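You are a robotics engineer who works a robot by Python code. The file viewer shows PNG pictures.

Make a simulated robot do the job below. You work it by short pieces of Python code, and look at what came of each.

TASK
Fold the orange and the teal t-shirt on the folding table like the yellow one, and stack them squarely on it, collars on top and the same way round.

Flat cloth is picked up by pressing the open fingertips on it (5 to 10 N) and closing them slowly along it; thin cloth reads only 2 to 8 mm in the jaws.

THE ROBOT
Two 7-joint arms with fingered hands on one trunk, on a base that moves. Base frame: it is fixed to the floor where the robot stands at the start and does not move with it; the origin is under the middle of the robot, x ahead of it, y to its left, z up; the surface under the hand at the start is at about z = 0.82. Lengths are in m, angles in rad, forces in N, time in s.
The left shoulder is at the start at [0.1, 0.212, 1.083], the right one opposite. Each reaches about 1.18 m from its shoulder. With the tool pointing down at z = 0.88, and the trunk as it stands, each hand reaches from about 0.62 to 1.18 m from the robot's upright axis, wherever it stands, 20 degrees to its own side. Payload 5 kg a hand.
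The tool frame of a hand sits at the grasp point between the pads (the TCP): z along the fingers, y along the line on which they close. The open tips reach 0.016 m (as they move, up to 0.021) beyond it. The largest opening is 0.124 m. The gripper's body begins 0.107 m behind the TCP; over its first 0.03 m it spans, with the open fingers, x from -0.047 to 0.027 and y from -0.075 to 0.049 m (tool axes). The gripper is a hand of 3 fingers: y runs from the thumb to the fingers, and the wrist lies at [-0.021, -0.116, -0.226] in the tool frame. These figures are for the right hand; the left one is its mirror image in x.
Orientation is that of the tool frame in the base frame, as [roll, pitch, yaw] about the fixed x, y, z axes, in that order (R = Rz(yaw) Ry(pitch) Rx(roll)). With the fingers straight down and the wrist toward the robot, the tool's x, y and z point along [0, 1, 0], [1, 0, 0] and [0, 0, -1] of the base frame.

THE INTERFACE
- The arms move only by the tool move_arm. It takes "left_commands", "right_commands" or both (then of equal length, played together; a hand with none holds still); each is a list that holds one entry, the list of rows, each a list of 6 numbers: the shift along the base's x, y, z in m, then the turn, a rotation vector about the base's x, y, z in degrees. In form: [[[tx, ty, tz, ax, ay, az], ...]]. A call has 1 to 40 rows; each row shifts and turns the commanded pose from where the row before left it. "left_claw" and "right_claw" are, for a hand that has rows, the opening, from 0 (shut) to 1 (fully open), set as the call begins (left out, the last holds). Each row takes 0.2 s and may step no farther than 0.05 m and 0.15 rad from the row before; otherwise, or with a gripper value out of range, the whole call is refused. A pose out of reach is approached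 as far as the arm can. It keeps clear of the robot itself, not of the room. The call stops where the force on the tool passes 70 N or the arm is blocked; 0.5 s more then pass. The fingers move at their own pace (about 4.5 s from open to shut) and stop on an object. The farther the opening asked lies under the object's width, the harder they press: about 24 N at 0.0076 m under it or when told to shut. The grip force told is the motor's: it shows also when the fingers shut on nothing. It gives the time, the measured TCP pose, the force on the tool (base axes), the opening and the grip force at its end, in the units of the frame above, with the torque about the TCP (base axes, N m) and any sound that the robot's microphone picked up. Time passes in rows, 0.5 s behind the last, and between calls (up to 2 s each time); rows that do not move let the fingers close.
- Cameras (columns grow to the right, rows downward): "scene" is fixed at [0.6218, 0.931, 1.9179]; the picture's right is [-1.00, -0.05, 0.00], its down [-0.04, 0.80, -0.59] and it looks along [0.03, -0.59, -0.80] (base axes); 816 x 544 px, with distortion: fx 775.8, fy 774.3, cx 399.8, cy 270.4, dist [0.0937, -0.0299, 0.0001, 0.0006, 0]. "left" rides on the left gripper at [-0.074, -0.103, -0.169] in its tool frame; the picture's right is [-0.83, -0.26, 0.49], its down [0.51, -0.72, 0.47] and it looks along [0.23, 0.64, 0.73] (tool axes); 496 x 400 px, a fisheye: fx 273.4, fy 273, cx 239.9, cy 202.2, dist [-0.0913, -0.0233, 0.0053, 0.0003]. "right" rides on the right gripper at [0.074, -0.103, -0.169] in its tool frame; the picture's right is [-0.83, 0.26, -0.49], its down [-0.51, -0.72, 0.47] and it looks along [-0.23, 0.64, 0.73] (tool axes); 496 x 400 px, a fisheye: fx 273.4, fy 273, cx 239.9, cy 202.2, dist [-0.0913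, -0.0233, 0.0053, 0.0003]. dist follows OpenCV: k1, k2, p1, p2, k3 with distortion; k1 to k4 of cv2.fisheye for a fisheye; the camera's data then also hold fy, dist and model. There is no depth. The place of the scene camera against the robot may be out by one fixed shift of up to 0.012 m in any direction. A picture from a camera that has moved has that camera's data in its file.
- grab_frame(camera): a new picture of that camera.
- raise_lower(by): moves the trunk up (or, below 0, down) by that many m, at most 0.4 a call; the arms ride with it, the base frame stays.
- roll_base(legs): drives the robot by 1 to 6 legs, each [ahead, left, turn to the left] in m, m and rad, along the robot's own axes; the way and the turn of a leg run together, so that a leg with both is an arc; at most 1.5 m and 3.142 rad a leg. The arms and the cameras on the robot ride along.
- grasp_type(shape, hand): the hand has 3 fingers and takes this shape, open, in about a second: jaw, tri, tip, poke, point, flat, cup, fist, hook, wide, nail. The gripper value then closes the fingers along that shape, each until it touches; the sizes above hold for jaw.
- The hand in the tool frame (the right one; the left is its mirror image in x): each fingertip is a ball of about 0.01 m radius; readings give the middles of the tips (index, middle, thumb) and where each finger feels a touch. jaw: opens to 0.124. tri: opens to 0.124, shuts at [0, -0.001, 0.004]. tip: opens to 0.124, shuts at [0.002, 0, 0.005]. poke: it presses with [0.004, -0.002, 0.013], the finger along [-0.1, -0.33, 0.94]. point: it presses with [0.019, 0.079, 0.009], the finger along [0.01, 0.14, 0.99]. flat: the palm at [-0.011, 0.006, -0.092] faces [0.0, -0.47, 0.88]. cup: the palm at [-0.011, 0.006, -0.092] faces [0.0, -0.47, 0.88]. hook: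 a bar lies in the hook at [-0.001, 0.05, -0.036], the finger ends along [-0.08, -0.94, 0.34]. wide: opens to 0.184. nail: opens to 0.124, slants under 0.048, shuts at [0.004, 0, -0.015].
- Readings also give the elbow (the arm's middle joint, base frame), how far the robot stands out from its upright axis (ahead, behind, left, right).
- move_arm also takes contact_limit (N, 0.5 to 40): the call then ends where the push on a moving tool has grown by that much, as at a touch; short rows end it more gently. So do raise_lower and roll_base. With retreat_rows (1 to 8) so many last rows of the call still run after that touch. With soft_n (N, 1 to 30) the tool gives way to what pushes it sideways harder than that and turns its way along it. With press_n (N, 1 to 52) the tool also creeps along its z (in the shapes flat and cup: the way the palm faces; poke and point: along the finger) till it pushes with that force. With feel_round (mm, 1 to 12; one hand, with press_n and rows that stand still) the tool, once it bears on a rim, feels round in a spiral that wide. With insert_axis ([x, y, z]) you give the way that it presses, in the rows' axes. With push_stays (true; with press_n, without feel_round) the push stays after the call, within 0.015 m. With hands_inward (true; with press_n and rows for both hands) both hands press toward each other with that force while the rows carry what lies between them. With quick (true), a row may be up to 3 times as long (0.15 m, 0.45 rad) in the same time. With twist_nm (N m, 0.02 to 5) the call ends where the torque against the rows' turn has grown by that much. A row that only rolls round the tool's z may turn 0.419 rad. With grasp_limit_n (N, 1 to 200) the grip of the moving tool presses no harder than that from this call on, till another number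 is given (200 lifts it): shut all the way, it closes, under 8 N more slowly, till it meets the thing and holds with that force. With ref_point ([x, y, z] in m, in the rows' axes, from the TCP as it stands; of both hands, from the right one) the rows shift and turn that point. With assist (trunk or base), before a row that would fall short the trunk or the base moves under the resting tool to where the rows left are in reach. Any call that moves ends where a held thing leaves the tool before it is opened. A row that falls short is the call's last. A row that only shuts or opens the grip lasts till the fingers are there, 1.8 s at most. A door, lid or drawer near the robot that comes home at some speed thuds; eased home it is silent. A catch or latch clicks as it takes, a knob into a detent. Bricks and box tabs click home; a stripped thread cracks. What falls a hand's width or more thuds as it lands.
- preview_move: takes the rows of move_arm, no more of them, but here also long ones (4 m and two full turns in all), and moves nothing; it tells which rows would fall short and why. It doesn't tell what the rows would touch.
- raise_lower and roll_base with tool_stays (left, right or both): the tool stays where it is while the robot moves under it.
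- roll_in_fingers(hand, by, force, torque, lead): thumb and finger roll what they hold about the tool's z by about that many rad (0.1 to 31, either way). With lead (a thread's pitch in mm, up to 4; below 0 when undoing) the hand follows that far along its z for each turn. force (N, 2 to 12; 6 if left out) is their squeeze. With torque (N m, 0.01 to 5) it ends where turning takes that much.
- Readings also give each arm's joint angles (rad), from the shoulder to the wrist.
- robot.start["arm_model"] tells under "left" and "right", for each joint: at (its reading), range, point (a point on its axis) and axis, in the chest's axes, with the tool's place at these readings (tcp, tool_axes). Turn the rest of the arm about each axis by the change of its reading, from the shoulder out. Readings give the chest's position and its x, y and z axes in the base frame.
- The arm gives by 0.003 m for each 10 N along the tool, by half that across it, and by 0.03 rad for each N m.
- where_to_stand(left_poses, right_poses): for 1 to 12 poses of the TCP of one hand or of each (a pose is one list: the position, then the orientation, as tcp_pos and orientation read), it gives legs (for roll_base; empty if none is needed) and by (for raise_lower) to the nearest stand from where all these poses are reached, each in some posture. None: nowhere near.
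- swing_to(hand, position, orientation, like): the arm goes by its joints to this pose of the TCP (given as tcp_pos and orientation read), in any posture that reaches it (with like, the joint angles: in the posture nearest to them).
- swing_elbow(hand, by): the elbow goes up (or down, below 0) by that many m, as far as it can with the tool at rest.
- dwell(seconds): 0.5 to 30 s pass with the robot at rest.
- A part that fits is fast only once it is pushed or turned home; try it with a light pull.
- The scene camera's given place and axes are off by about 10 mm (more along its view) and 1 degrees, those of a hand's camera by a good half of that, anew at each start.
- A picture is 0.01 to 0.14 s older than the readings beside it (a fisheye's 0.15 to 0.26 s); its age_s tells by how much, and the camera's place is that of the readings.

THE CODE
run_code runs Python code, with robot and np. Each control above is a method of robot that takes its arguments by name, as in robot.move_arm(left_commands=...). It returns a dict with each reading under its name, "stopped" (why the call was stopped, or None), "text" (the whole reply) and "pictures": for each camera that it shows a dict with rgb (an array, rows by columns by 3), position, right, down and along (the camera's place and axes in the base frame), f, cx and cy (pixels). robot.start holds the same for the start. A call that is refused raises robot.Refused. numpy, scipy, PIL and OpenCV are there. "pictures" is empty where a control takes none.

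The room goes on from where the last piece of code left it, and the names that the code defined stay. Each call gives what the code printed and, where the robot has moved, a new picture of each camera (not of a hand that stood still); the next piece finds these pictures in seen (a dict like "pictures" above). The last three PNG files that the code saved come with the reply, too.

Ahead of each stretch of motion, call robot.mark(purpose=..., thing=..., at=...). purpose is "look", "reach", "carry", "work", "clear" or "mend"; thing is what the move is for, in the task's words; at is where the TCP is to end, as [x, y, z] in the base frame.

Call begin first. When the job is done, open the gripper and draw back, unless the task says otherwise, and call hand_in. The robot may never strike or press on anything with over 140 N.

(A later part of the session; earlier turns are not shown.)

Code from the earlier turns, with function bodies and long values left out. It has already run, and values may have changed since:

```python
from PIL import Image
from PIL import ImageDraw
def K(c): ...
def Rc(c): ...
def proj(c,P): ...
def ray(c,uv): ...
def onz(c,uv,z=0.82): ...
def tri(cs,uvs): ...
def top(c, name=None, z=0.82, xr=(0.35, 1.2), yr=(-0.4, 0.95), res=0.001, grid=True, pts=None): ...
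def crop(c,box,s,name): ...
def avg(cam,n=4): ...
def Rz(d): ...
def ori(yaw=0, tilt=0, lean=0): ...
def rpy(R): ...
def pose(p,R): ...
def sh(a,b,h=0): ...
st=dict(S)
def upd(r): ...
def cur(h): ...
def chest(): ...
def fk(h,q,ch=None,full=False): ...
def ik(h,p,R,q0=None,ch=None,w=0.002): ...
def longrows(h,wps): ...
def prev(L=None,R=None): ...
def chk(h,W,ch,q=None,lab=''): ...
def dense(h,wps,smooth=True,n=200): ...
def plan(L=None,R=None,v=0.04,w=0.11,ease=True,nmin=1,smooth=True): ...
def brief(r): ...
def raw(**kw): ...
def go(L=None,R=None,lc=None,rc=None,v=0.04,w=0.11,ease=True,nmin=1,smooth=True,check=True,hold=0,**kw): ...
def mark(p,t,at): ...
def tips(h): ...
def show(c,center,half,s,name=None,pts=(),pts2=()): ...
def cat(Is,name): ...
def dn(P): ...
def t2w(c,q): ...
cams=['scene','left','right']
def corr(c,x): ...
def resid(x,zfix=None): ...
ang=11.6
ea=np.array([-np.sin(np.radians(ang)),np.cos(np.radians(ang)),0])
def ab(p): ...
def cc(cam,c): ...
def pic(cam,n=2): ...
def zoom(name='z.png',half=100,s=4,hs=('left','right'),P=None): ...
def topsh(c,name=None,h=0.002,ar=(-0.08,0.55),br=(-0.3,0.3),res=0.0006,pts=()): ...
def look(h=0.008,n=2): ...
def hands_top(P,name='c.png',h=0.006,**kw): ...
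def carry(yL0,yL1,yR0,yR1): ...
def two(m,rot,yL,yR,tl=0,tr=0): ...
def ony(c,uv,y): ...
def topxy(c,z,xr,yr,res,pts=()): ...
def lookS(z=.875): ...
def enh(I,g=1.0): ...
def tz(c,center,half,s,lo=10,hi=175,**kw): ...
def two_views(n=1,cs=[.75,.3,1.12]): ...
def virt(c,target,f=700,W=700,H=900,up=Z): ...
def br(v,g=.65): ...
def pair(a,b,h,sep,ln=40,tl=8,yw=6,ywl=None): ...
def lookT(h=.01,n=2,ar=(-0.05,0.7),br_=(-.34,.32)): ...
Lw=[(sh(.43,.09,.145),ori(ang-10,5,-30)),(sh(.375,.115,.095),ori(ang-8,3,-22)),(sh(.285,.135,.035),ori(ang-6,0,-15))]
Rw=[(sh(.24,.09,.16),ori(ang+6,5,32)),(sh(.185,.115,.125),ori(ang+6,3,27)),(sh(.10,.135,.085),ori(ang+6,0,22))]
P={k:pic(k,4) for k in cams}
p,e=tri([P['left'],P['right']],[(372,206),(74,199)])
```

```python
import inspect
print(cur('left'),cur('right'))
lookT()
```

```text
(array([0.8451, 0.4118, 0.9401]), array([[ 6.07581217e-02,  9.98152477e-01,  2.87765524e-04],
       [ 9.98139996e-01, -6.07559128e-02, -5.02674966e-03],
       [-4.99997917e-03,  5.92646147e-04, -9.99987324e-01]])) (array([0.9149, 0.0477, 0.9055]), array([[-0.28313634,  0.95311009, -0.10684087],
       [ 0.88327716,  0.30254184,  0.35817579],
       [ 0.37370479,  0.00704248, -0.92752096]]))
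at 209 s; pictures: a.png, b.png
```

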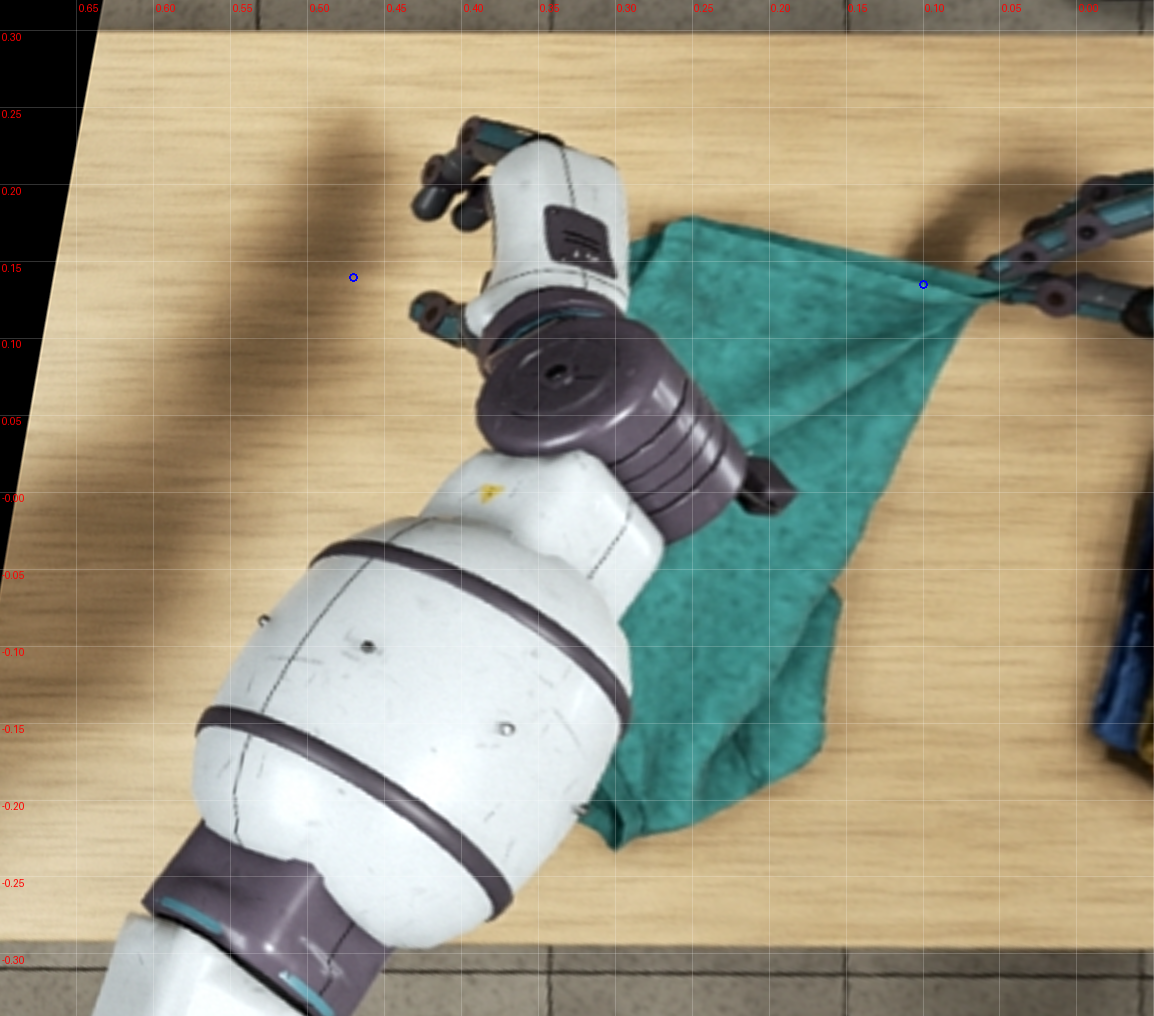

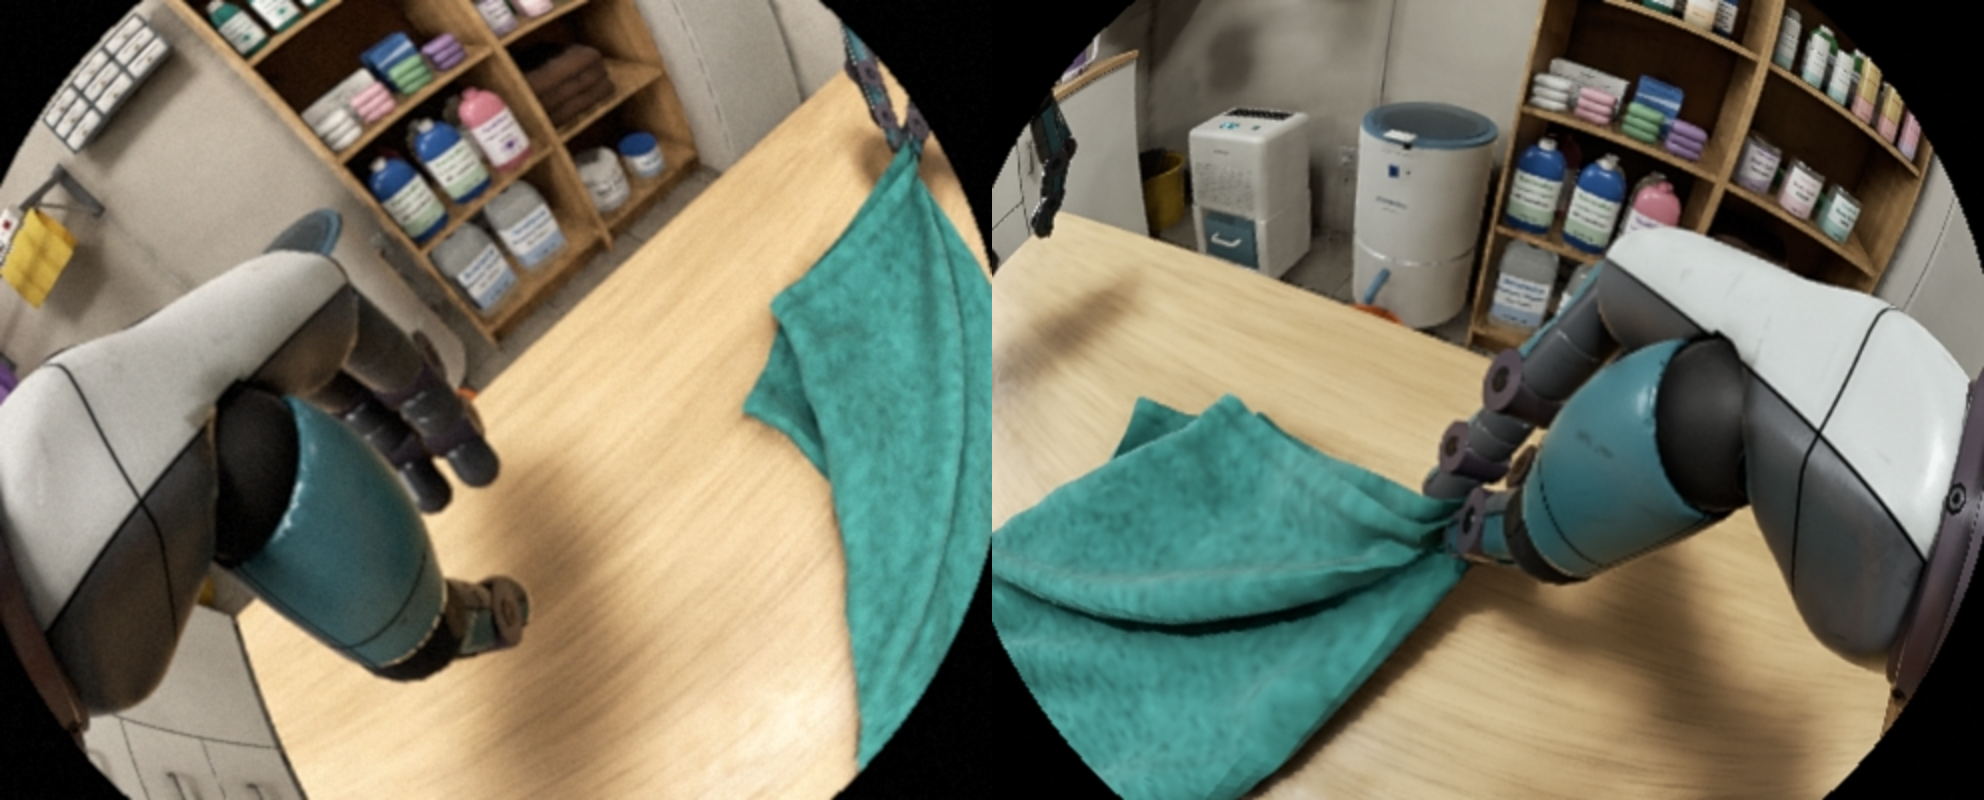

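```python
P={k:pic(k,3) for k in cams}
I1=topsh(P['left'],h=0.006,ar=(0.18,0.42),br=(0.0,0.24),res=.0003)
I2=topsh(P['right'],h=0.006,ar=(0.18,0.42),br=(0.0,0.24),res=.0003)
cat([I1,I2],'a.png')
print(st['left_fingertips'],st['right_fingertips'])
print({k:v for k,v in st.items() if k not in('text','pictures')})
```

```text
[[-0.0078, 0.0282, 0.0045], [0.0154, 0.0278, 0.0053], [-0.0001, -0.0304, 0.0029]] [[0.0137, 0.0045, 0.0049], [-0.0159, 0.0054, 0.0066], [-0.0008, -0.0069, 0.0045]]
{'stopped': None, 'clock': 209.2, 'left_tcp_pos': [0.8451, 0.4118, 0.9401], 'left_orientation': [3.141, 0.005, 1.51], 'left_wrist_force': [-0.2, -0.2, 0.1], 'left_ft_torque': [0.03, -0.03, 0.02], 'left_grip_width': 0.0382, 'left_grip_force': 0.1, 'left_shape': 'jaw', 'left_fingertips': [[-0.0078, 0.0282, 0.0045], [0.0154, 0.0278, 0.0053], [-0.0001, -0.0304, 0.0029]], 'left_joint angles': [1.775, 1.049, -1.525, 1.517, 1.155, -0.857, 0.553], 'left_elbow': [0.3261, 0.6078, 1.2278], 'right_tcp_pos': [0.9149, 0.0477, 0.9055], 'right_orientation': [3.134, -0.383, 1.881], 'right_wrist_force': [0.7, 1.0, -0.4], 'right_ft_torque': [-0.09, 0.12, 0.02], 'right_grip_width': 0.0, 'right_grip_force': 24.2, 'right_shape': 'jaw', 'right_fingertips': [[0.0137, 0.0045, 0.0049], [-0.0159, 0.0054, 0.0066], [-0.0008, -0.0069, 0.0045]], 'right_joint angles': [1.607, 0.393, -1.299, 1.187, 1.222, -0.812, 0.565], 'right_elbow': [0.4892, -0.3632, 1.126], 'trunk travel left (down, up)': [-0.472, 0.092], 'robot x, y, heading': [0.0024, 0.0016, -0.002], 'stands out': [0.98, 0.26, 0.69, 0.45], 'chest position': [0.0424, 0.0004, 1.2889], 'chest axes': [[0.9184, -0.0002, -0.3957], [0.0001, 1.0, -0.0003], [0.3957, 0.0002, 0.9184]], 'arm_model': {'left': {'at': [0.84107, 1.59244, 0.4112, 1.8881, 1.58197, -1.54252, 0.32027],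 'range': [[-1.15192, 2.96706], [-0.40143, 2.56563], [-2.56563, 2.56563], [0.03491, 2.51327], [-2.86234, 2.86234], [-2.00713, 2.00713], [-3.00197, 3.00197]], 'point': [[0.02, 0.1279, 0.0], [0.02, 0.2117, 0.0], [0.0177, 0.3552, 0.0021], [0.0235, 0.6897, 0.041], [0.0693, 0.6785, 0.179], [0.1602, 0.5824, 0.4486], [0.2128, 0.5824, 0.4326]], 'axis': [[0.0, -1.0, 0.0], [0.6667, 0.0, 0.7453], [0.0161, -0.9998, -0.0144], [0.9495, 0.0198, -0.313], [-0.3026, 0.3201, -0.8977], [-0.093, -0.9473, -0.3064], [-0.9568, -0.0002, 0.2909]], 'slides': [False, False, False, False, False, False, False], 'tcp': [0.3865, 0.5613, 0.3344], 'tool_axes': [[0.0015, 1.0, 0.0055], [0.8081, -0.0044, 0.589], [0.589, 0.0036, -0.8081]]}, 'right': {'at': [2.36789, 0.53494, -1.20934, 1.66243, 1.1753, -1.70309, 1.02468], 'range': [[-1.15192, 2.96706], [-0.40143, 2.56563], [-2.56563, 2.56563], [0.03491, 2.51327], [-2.86234, 2.86234], [-2.00713, 2.00713], [-3.00197, 3.00197]], 'point': [[0.02, -0.128, 0.0], [0.02, -0.2117, 0.0], [0.1063, -0.2849, 0.0883], [0.3104, -0.4267, 0.3155], [0.3357, -0.3225, 0.4143], [0.3432, -0.0679, 0.5733], [0.3957, -0.0678, 0.5571]], 'axis': [[0.0, -1.0, 0.0], [0.7154, 0.0, -0.6987], [0.6011, -0.5098, 0.6154], [-0.7951, -0.3042, 0.5246], [0.0249, 0.848, 0.5295], [0.2528, -0.5177, 0.8173], [0.9555, 0.0007, -0.2951]], 'slides': [False, False, False, False, False, False, False], 'tcp': [0.5691, -0.0464, 0.4582], 'tool_axes': [[-0.0012, 1.0, -0.0016], [0.8107, 0.002, 0.5855], [0.5855, -0.0006, -0.8107]]}}, "left joints allow a turn about the tool's z of": [2.094, -2.967], "right joints allow a turn about the tool's z of": [1.92, -1.222], 'left_mean force': [-0.81, -0.15, -0.83], 'right_mean force': [1.04, 0.4, -1.13], 'left_touch': [None, None, [-0.0016, -0.0159, 0.0177]], 'right_touch':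 [None, None, [0.0026, -0.0172, 0.0175]], 'stopped in row 6 (left hand)': "the force on the tool changed by as much as was asked; the commanded pose now lies on the row's line, as far along as the tool got"}
at 209 s; pictures: a.png
```

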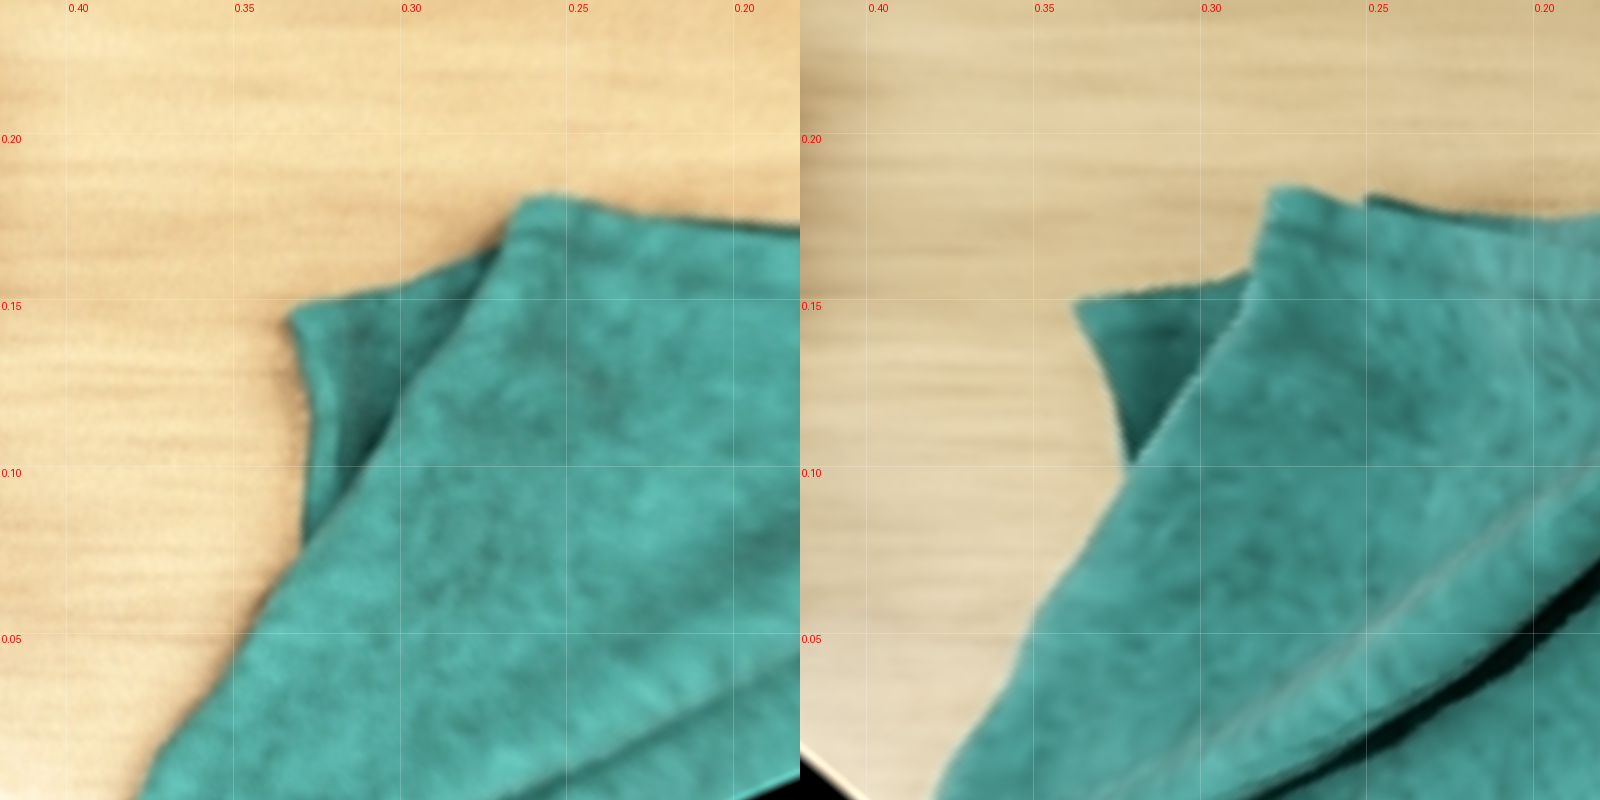

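```python
T=sh(0.3145,0.135,0.028)
mark('reach','teal t-shirt hem corner',sh(0.3145,0.135,0.016))
go(L=[(sh(0.35,0.14,0.075),ori(ang-28,1)),(T,ori(ang-31,1))],lc=0.22,v=0.035)
P={k:pic(k,2) for k in cams}
tp=tips('left');print([np.round(ab(p),3) for p in tp])
tp0=[np.r_[p[:2],0.826] for p in tp]
I1=topsh(P['left'],h=0.006,ar=(0.18,0.42),br=(0.0,0.24),res=.0003,pts=tp0)
I2=topsh(P['right'],h=0.006,ar=(0.18,0.42),br=(0.0,0.24),res=.0003,pts=tp0)
cat([I1,I2],'a.png')
```

```text
rows 8
t 211.3 stopped None
  left [0.8717, 0.258, 0.848] F [0.1, -0.2, 0.1] w 0.0286 gf 0.2 q [1.693, 0.822, -1.574, 1.429, 1.127, -0.717, 0.442] el [0.3989, 0.5378, 1.182]
  right [0.9151, 0.0477, 0.9056] F [0.5, 0.6, -0.4] w 0.0 gf 23.9 q [1.609, 0.393, -1.299, 1.187, 1.222, -0.813, 0.565] el [0.4892, -0.3632, 1.126]
   | left joints allow a turn about the tool's z of: [1.745, -2.967]
[array([0.295, 0.152, 0.023]), array([0.316, 0.163, 0.024]), array([0.327, 0.115, 0.025])]
at 211 s; pictures: scene, left, a.png
```

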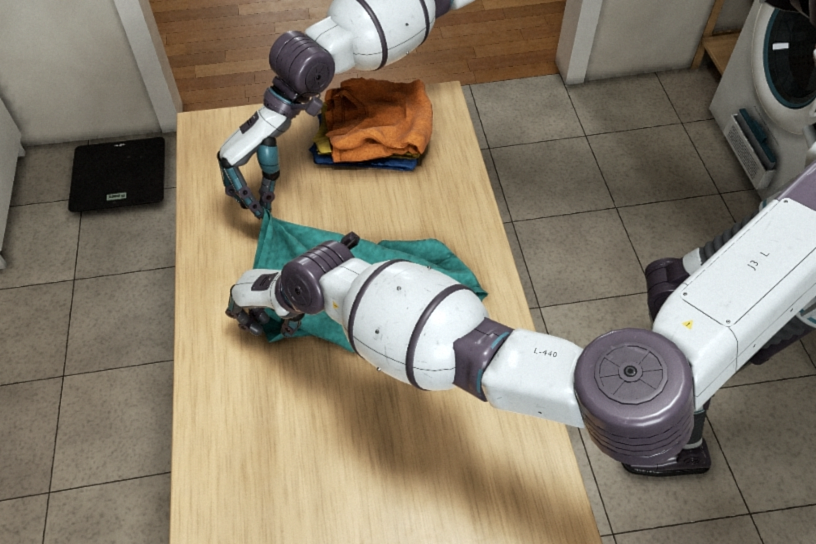

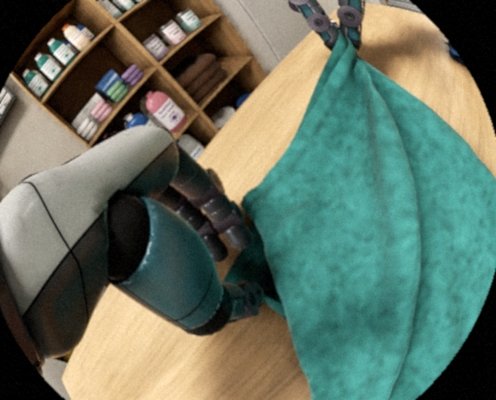

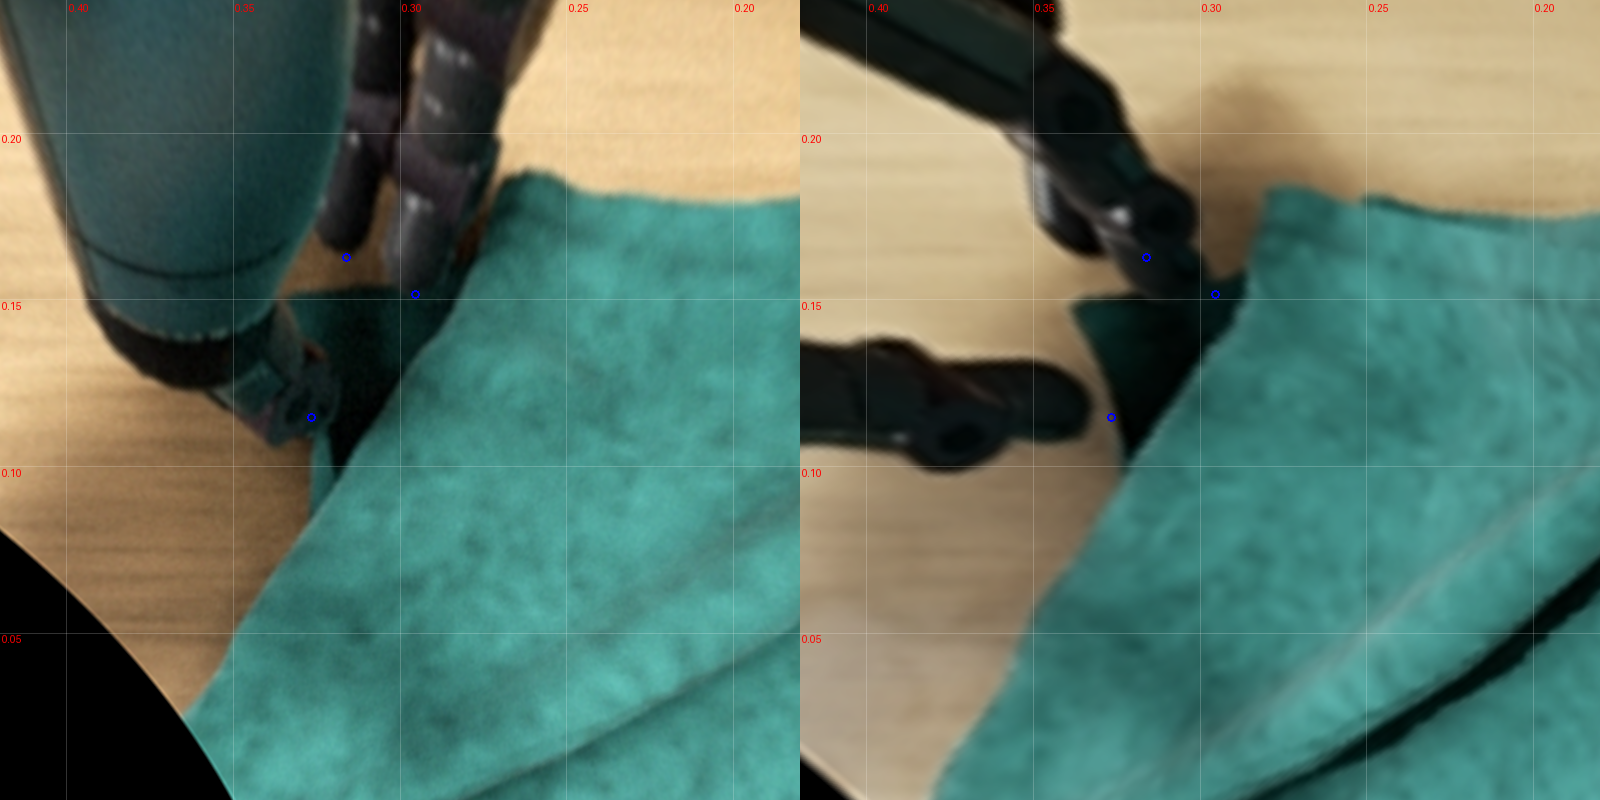

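```python
d=-0.002*ea
raw(left_commands=[[list(d)+[0,0,0]]+[[0.]*6]*5],press_n=6)
raw(left_commands=[[[0.]*6]*9],left_claw=0,press_n=7)
print(st['left_fingertips'],st.get('left_touch'))
P={k:pic(k,2) for k in cams}
I1=topsh(P['left'],h=0.006,ar=(0.18,0.42),br=(0.0,0.24),res=.0003)
I2=topsh(P['right'],h=0.006,ar=(0.18,0.42),br=(0.0,0.24),res=.0003)
cat([I1,I2],'a.png')
```

```text
t 212.8 stopped None
  left [0.872, 0.2555, 0.8353] F [-0.3, 0.2, 3.5] w 0.0286 gf 0.2 q [1.676, 0.813, -1.573, 1.415, 1.114, -0.702, 0.445] el [0.3998, 0.5339, 1.1751]
  right [0.9151, 0.0475, 0.9056] F [0.4, 0.7, -0.4] w 0.0 gf 23.6 q [1.609, 0.393, -1.299, 1.187, 1.222, -0.813, 0.565] el [0.4892, -0.3632, 1.126]
   | left_mean force: [0.04, -0.13, 0.51]
   | right_mean force: [0.51, 0.74, -0.41]
   | left joints allow a turn about the tool's z of: [1.745, -2.793]
t 216.5 stopped None
  left [0.8723, 0.2553, 0.8344] F [0.2, 0.7, 7.2] w 0.0 gf 24.1 q [1.672, 0.81, -1.569, 1.41, 1.114, -0.7, 0.443] el [0.4, 0.5331, 1.173]
  right [0.9144, 0.0476, 0.9059] F [0.5, 0.7, -0.4] w 0.0 gf 24.1 q [1.609, 0.393, -1.299, 1.187, 1.222, -0.813, 0.565] el [0.4891, -0.3629, 1.125]
   | left_mean force: [0.03, 0.15, 6.18]
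   | right_mean force: [0.52, 0.68, -0.47]
   | left joints allow a turn about the tool's z of: [1.745, -2.793]
[[-0.0101, 0.0011, 0.0041], [0.0159, -0.0011, 0.0032], [0.0012, -0.0059, 0.002]] [None, None, [-0.0016, -0.0159, 0.0177]]
at 217 s; pictures: scene, left, a.png
```

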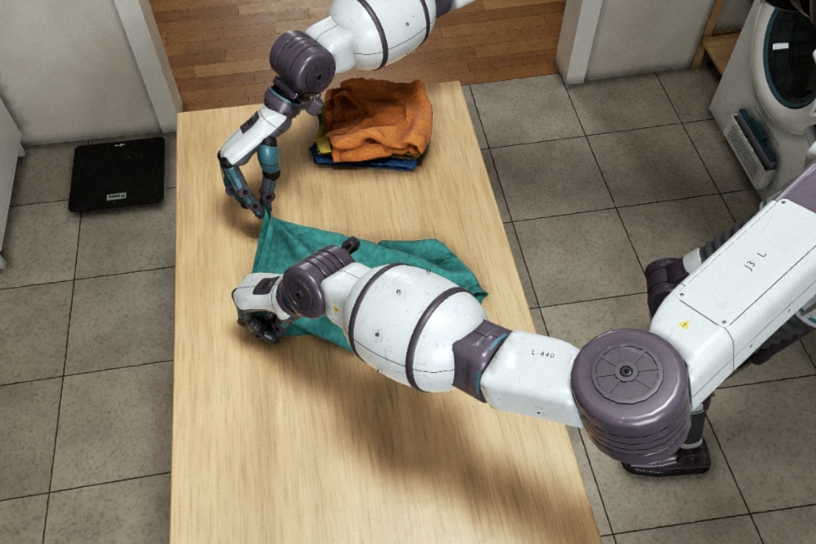

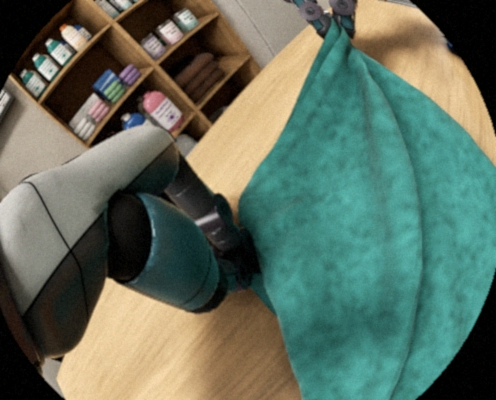

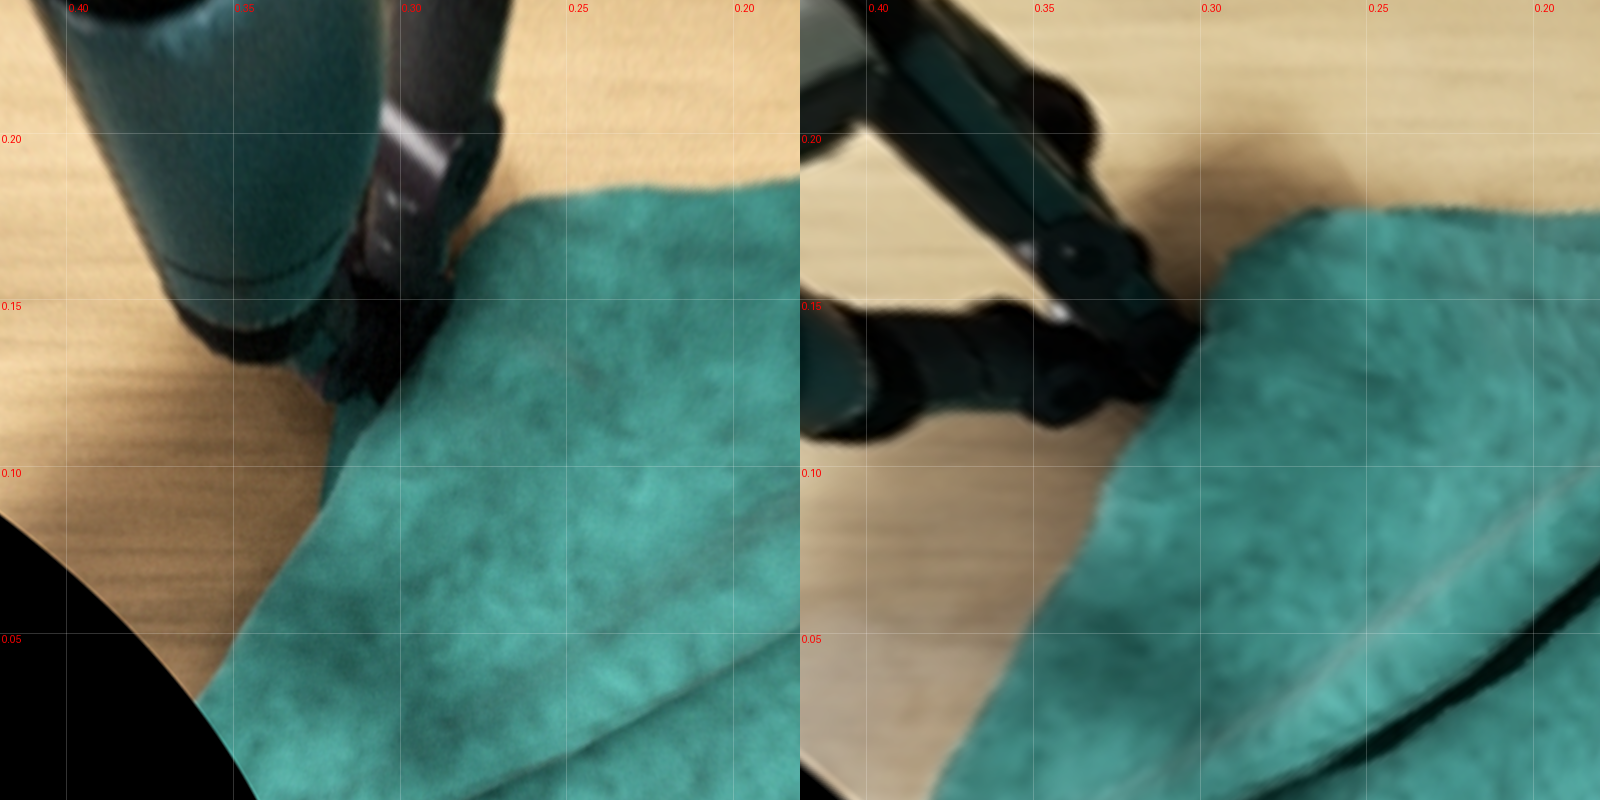

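```python
def pr(a,b,h,sep,rot,yL,tL,lL,yR,tR,lR):
    u=np.array([np.cos(np.radians(rot)),-np.sin(np.radians(rot))])*sep/2   # left hand offset in (a,b)
    return (sh(a+u[0],b+u[1],h),ori(ang+yL,tL,lL)),(sh(a-u[0],b-u[1],h),ori(ang+yR,tR,lR))
W=[pr(0.225,0.125,0.12,0.275,0,-25,4,-10, 8,4,22),
   pr(0.24,0.08,0.28,0.29,10,-18,15,-18, 16,15,22),
   pr(0.29,0.02,0.46,0.295,35,-12,30,-18, 35,35,18),
   pr(0.38,0.0,0.53,0.295,65,-15,40,-10, 55,50,10),
   pr(0.52,0.0,0.52,0.295,90,-20,40,0, 60,55,0),
   pr(0.50,0.0,0.42,0.295,90,-20,35,0, 62,48,0),
   pr(0.35,0.0,0.22,0.295,90,-25,20,0, 65,25,0),
   pr(0.18,0.0,0.08,0.295,90,-30,5,0, 65,8,0),
   pr(0.05,0.0,0.03,0.295,90,-35,0,0, 65,0,0)]
prev([w[0] for w in W],[w[1] for w in W])
qL=st['left_joint angles'];qR=st['right_joint angles']
for l,r in W:
    qL,e1=ik('left',*l,q0=qL);qR,e2=ik('right',*r,q0=qR)
    print(np.round(l[0],3),np.round(qL,2),round(e1,3),'|',np.round(r[0],3),np.round(qR,2),round(e2,3))
```

```text
left hand would fall short: row 7 (row 7: joint 4 at its end (1 is at the shoulder); short by 0.176 m and 0.175 rad; another posture of the arm reaches the last pose; with assist the robot looks for a place from which the rows are in reach)
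left fingertips at the last pose, as now bent (base frame): [[0.645, -0.067, 0.841], [0.653, -0.042, 0.842], [0.643, -0.053, 0.843]]
right fingertips at the last pose, as now bent (base frame): [[0.925, 0.009, 0.844], [0.954, 0.003, 0.843], [0.937, -0.005, 0.845]]
[0.852 0.303 0.94 ] [ 1.72  0.98 -1.48  1.53  1.33 -0.72  0.42] 0.0 | [0.907 0.034 0.94 ] [ 1.62  0.46 -1.28  1.28  1.23 -0.8   0.55] 0.0
[0.779 0.309 1.1  ] [ 1.79  1.23 -1.36  1.88  1.24 -0.69  0.72] 0.0 | [0.886 0.039 1.1  ] [ 1.71  0.54 -1.18  1.46  1.32 -0.81  0.44] 0.0
[0.657 0.312 1.28 ] [ 1.93  1.49 -1.21  2.27  1.06 -0.8   1.04] 0.0 | [0.871 0.11  1.28 ] [ 1.75  0.44 -0.98  1.42  1.58 -0.76 -0.02] 0.0
[0.583 0.329 1.35 ] [ 2.01  1.65 -1.12  2.43  1.03 -0.82  1.02] 0.0 | [0.87  0.261 1.35 ] [ 1.74  0.11 -0.8   1.15  1.78 -0.76 -0.56] 0.0
[0.554 0.403 1.34 ] [ 2.    1.82 -1.13  2.42  1.14 -0.73  0.76] 0.0 | [0.843 0.462 1.34 ] [ 1.77 -0.18 -0.89  0.98  1.63 -0.5  -0.61] 0.0
[0.558 0.383 1.24 ] [ 1.95  1.81 -1.31  2.46  0.94 -0.68  0.87] 0.007 | [0.847 0.442 1.24 ] [ 1.7  -0.15 -0.93  0.98  1.65 -0.58 -0.68] 0.0
[0.588 0.236 1.04 ] [ 1.72  1.38 -1.49  2.46  0.51 -0.93  1.19] 0.005 | [0.877 0.295 1.04 ] [ 1.64  0.02 -1.05  0.94  1.66 -0.86 -0.76] 0.0
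[0.622 0.07  0.9  ] [ 1.64  0.87 -1.6   2.21  0.54 -1.15  1.22] 0.0 | [0.911 0.129 0.9  ] [ 1.61  0.12 -1.13  0.79  1.64 -1.03 -0.92] 0.0
[ 0.648 -0.058  0.85 ] [ 1.63  0.56 -1.62  1.97  0.61 -1.17  1.18] 0.0 | [0.937 0.002 0.85 ] [ 1.63  0.16 -1.14  0.6   1.64 -1.14 -1.1 ] 0.0
at 217 s; pictures: scene
```

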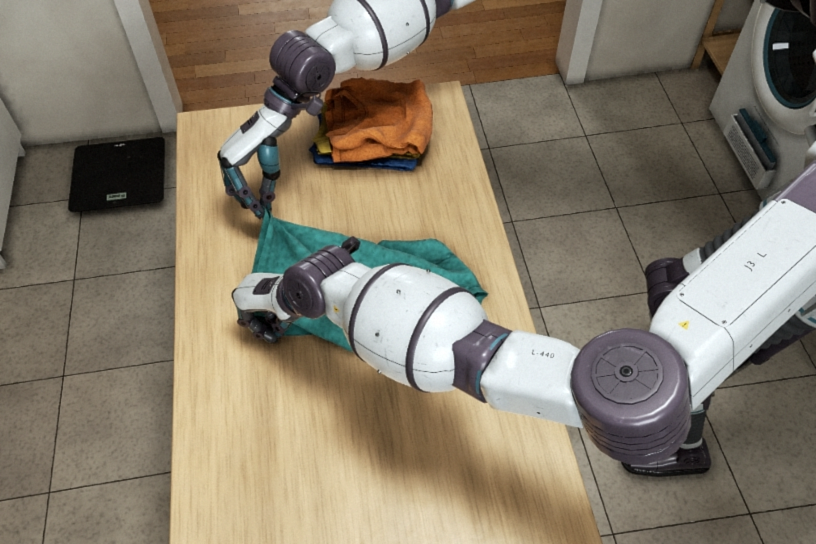

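```python
W=[pr(0.225,0.125,0.12,0.275,0,-25,3,-10, 8,4,22),
   pr(0.24,0.08,0.28,0.29,10,-18,8,-16, 16,15,22),
   pr(0.29,0.03,0.46,0.295,35,-10,12,-14, 35,35,18),
   pr(0.38,0.02,0.53,0.295,65,-5,12,-8, 55,50,10),
   pr(0.52,0.015,0.52,0.295,90,0,10,0, 60,55,0),
   pr(0.50,0.015,0.42,0.295,90,0,6,0, 62,48,0),
   pr(0.35,0.015,0.22,0.295,90,-3,0,0, 65,25,0),
   pr(0.18,0.015,0.08,0.295,90,-6,0,0, 65,8,0),
   pr(0.05,0.015,0.03,0.295,90,-10,0,0, 65,0,0)]
prev([w[0] for w in W],[w[1] for w in W])
qL=st['left_joint angles'];qR=st['right_joint angles']
for l,r in W:
    qL,e1=ik('left',*l,q0=qL);qR,e2=ik('right',*r,q0=qR)
    print(np.round(l[0],3),np.round(qL,2),round(e1,3),'|',np.round(r[0],3),np.round(qR,2),round(e2,3))
```

```text
every row is in reach
left fingertips at the last pose, as now bent (base frame): [[0.664, -0.064, 0.841], [0.661, -0.038, 0.842], [0.656, -0.052, 0.843]]
right fingertips at the last pose, as now bent (base frame): [[0.94, 0.012, 0.844], [0.969, 0.006, 0.843], [0.952, -0.002, 0.845]]
[0.852 0.303 0.94 ] [ 1.73  0.97 -1.48  1.52  1.34 -0.74  0.41] 0.0 | [0.907 0.034 0.94 ] [ 1.62  0.46 -1.28  1.28  1.23 -0.8   0.55] 0.0
[0.779 0.309 1.1  ] [ 1.84  1.19 -1.38  1.83  1.32 -0.85  0.68] 0.0 | [0.886 0.039 1.1  ] [ 1.71  0.54 -1.18  1.46  1.32 -0.81  0.44] 0.0
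[0.667 0.314 1.28 ] [ 2.07  1.33 -1.23  2.12  1.32 -1.18  0.94] 0.0 | [0.881 0.112 1.28 ] [ 1.76  0.42 -0.97  1.39  1.59 -0.77 -0.05] 0.0
[0.602 0.333 1.35 ] [ 2.21  1.34 -1.16  2.19  1.35 -1.47  0.99] 0.0 | [0.889 0.265 1.35 ] [ 1.76  0.07 -0.77  1.06  1.8  -0.79 -0.62] 0.0
[0.568 0.406 1.34 ] [ 2.24  1.42 -1.16  2.21  1.32 -1.61  0.92] 0.0 | [0.857 0.465 1.34 ] [ 1.78 -0.22 -0.85  0.9   1.68 -0.52 -0.7 ] 0.0
[0.572 0.386 1.24 ] [ 2.12  1.46 -1.26  2.3   1.24 -1.5   1.01] 0.0 | [0.861 0.445 1.24 ] [ 1.71 -0.18 -0.89  0.9   1.69 -0.6  -0.76] 0.0
[0.602 0.239 1.04 ] [ 1.84  1.16 -1.46  2.34  0.89 -1.45  1.36] 0.0 | [0.891 0.298 1.04 ] [ 1.65 -0.02 -1.02  0.85  1.67 -0.88 -0.82] 0.0
[0.637 0.073 0.9  ] [ 1.66  0.75 -1.58  2.15  0.61 -1.48  1.56] 0.0 | [0.926 0.132 0.9  ] [ 1.63  0.07 -1.1   0.67  1.64 -1.05 -0.99] 0.0
[ 0.663 -0.055  0.85 ] [ 1.62  0.47 -1.62  1.93  0.55 -1.47  1.57] 0.0 | [0.952 0.005 0.85 ] [ 1.66  0.07 -1.11  0.43  1.65 -1.16 -1.19] 0.0
at 217 s; pictures: scene
```

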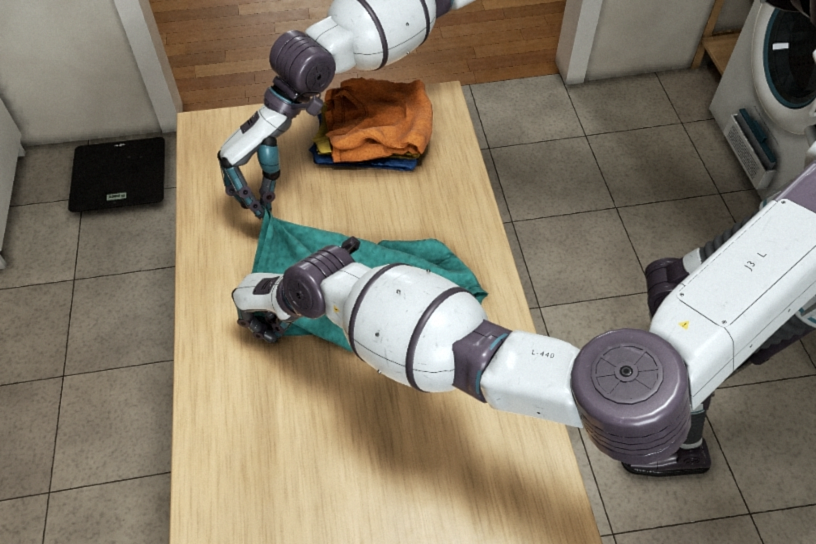

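```python
mark('work','teal t-shirt (lift by both hem corners to lay it flat)',W[1][0][0])
go(L=[W[0][0],W[1][0]],R=[W[0][1],W[1][1]],v=0.03)
P={k:pic(k,2) for k in cams}
cat([Image.fromarray(P[k]['rgb']).resize((992,800),Image.BICUBIC) for k in('left','right')],'b.png')
```

```text
rows 12
t 219.4 stopped None
  left [0.7788, 0.3095, 1.0952] F [-0.5, -0.2, 0.1] w 0.0 gf 2.9 q [1.836, 1.189, -1.381, 1.838, 1.312, -0.843, 0.688] el [0.2711, 0.6421, 1.2581]
  right [0.8866, 0.039, 1.0993] F [0.7, 0.1, -1.1] w 0.0 gf 24.1 q [1.721, 0.546, -1.204, 1.464, 1.314, -0.798, 0.463] el [0.4761, -0.4321, 1.185]
   | left joints allow a turn about the tool's z of: [3.316, -2.618]
   | right joints allow a turn about the tool's z of: [2.793, -1.745]
at 221 s; pictures: scene, right, left, b.png
```

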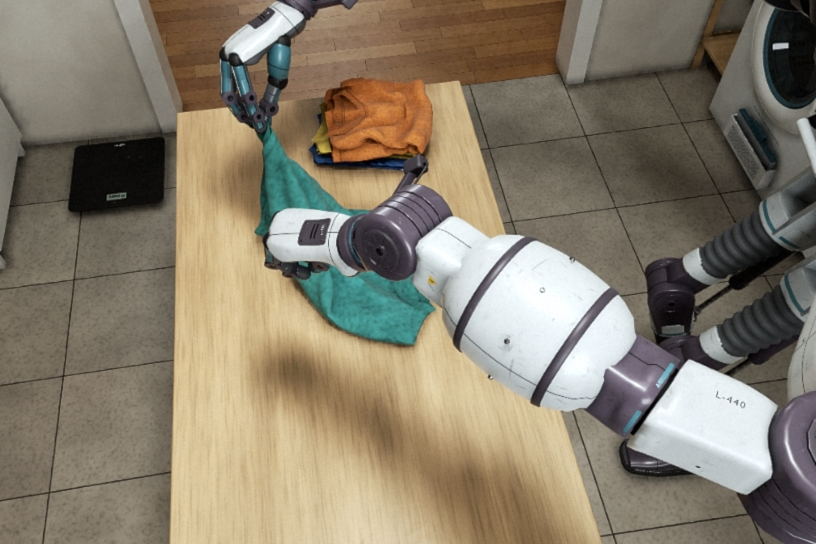

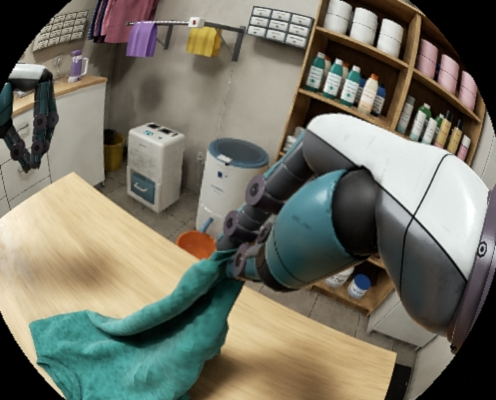

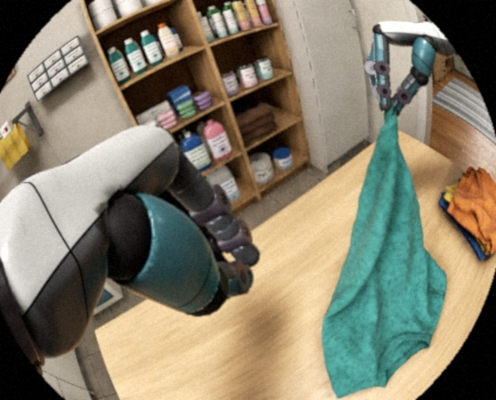

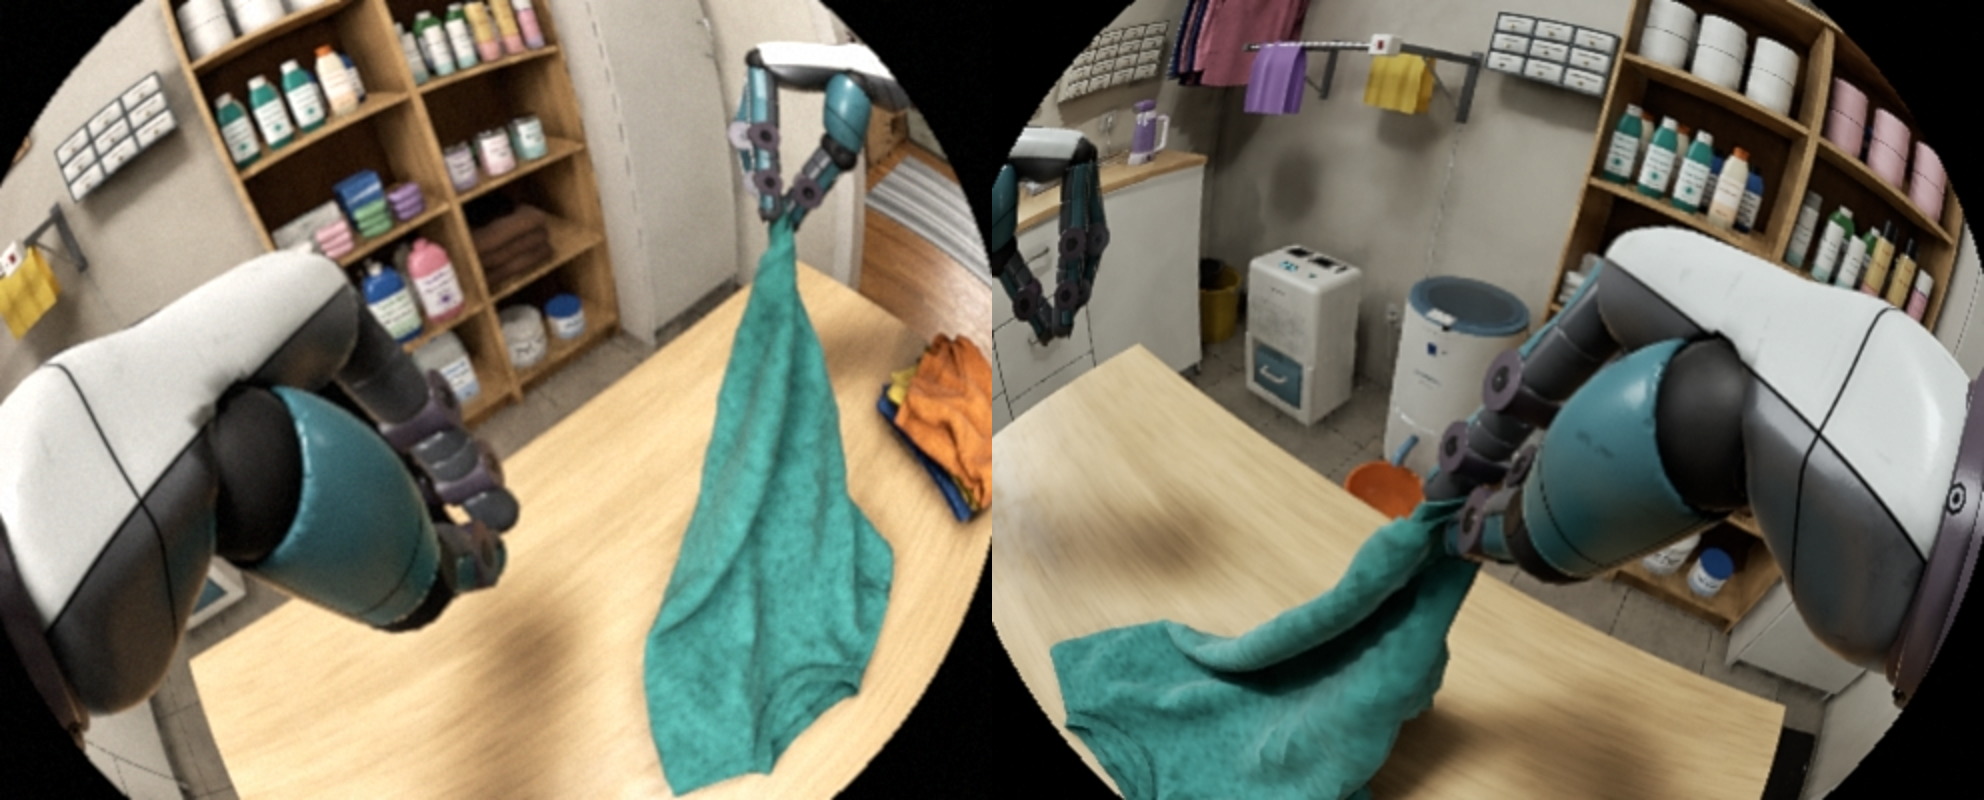

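```python
P={k:pic(k,4) for k in cams}
def crop(c,box,s,name=None,g=0.8):
    I=Image.fromarray((255*(c['rgb']/255.)**g).astype(np.uint8)).crop(box);I=I.resize((I.width*s,I.height*s),Image.LANCZOS)
    D=ImageDraw.Draw(I)
    for u in range((box[0]//20+1)*20,box[2],20): D.text(((u-box[0])*s,2),str(u),fill=(255,0,0));D.line([((u-box[0]+.5)*s,12),((u-box[0]+.5)*s,20)],fill=(255,0,0))
    for v in range((box[1]//20+1)*20,box[3],20): D.text((2,(v-box[1])*s),str(v),fill=(255,0,0));D.line([(22,(v-box[1]+.5)*s),(30,(v-box[1]+.5)*s)],fill=(255,0,0))
    if name:I.save(name)
    return I
crop(P['left'],(290,90,480,400),4,'a.png');crop(P['right'],(10,230,270,400),5,'b.png');crop(P['scene'],(230,100,460,360),4,'c.png')
```

```text
at 221 s; pictures: a.png, b.png, c.png
```

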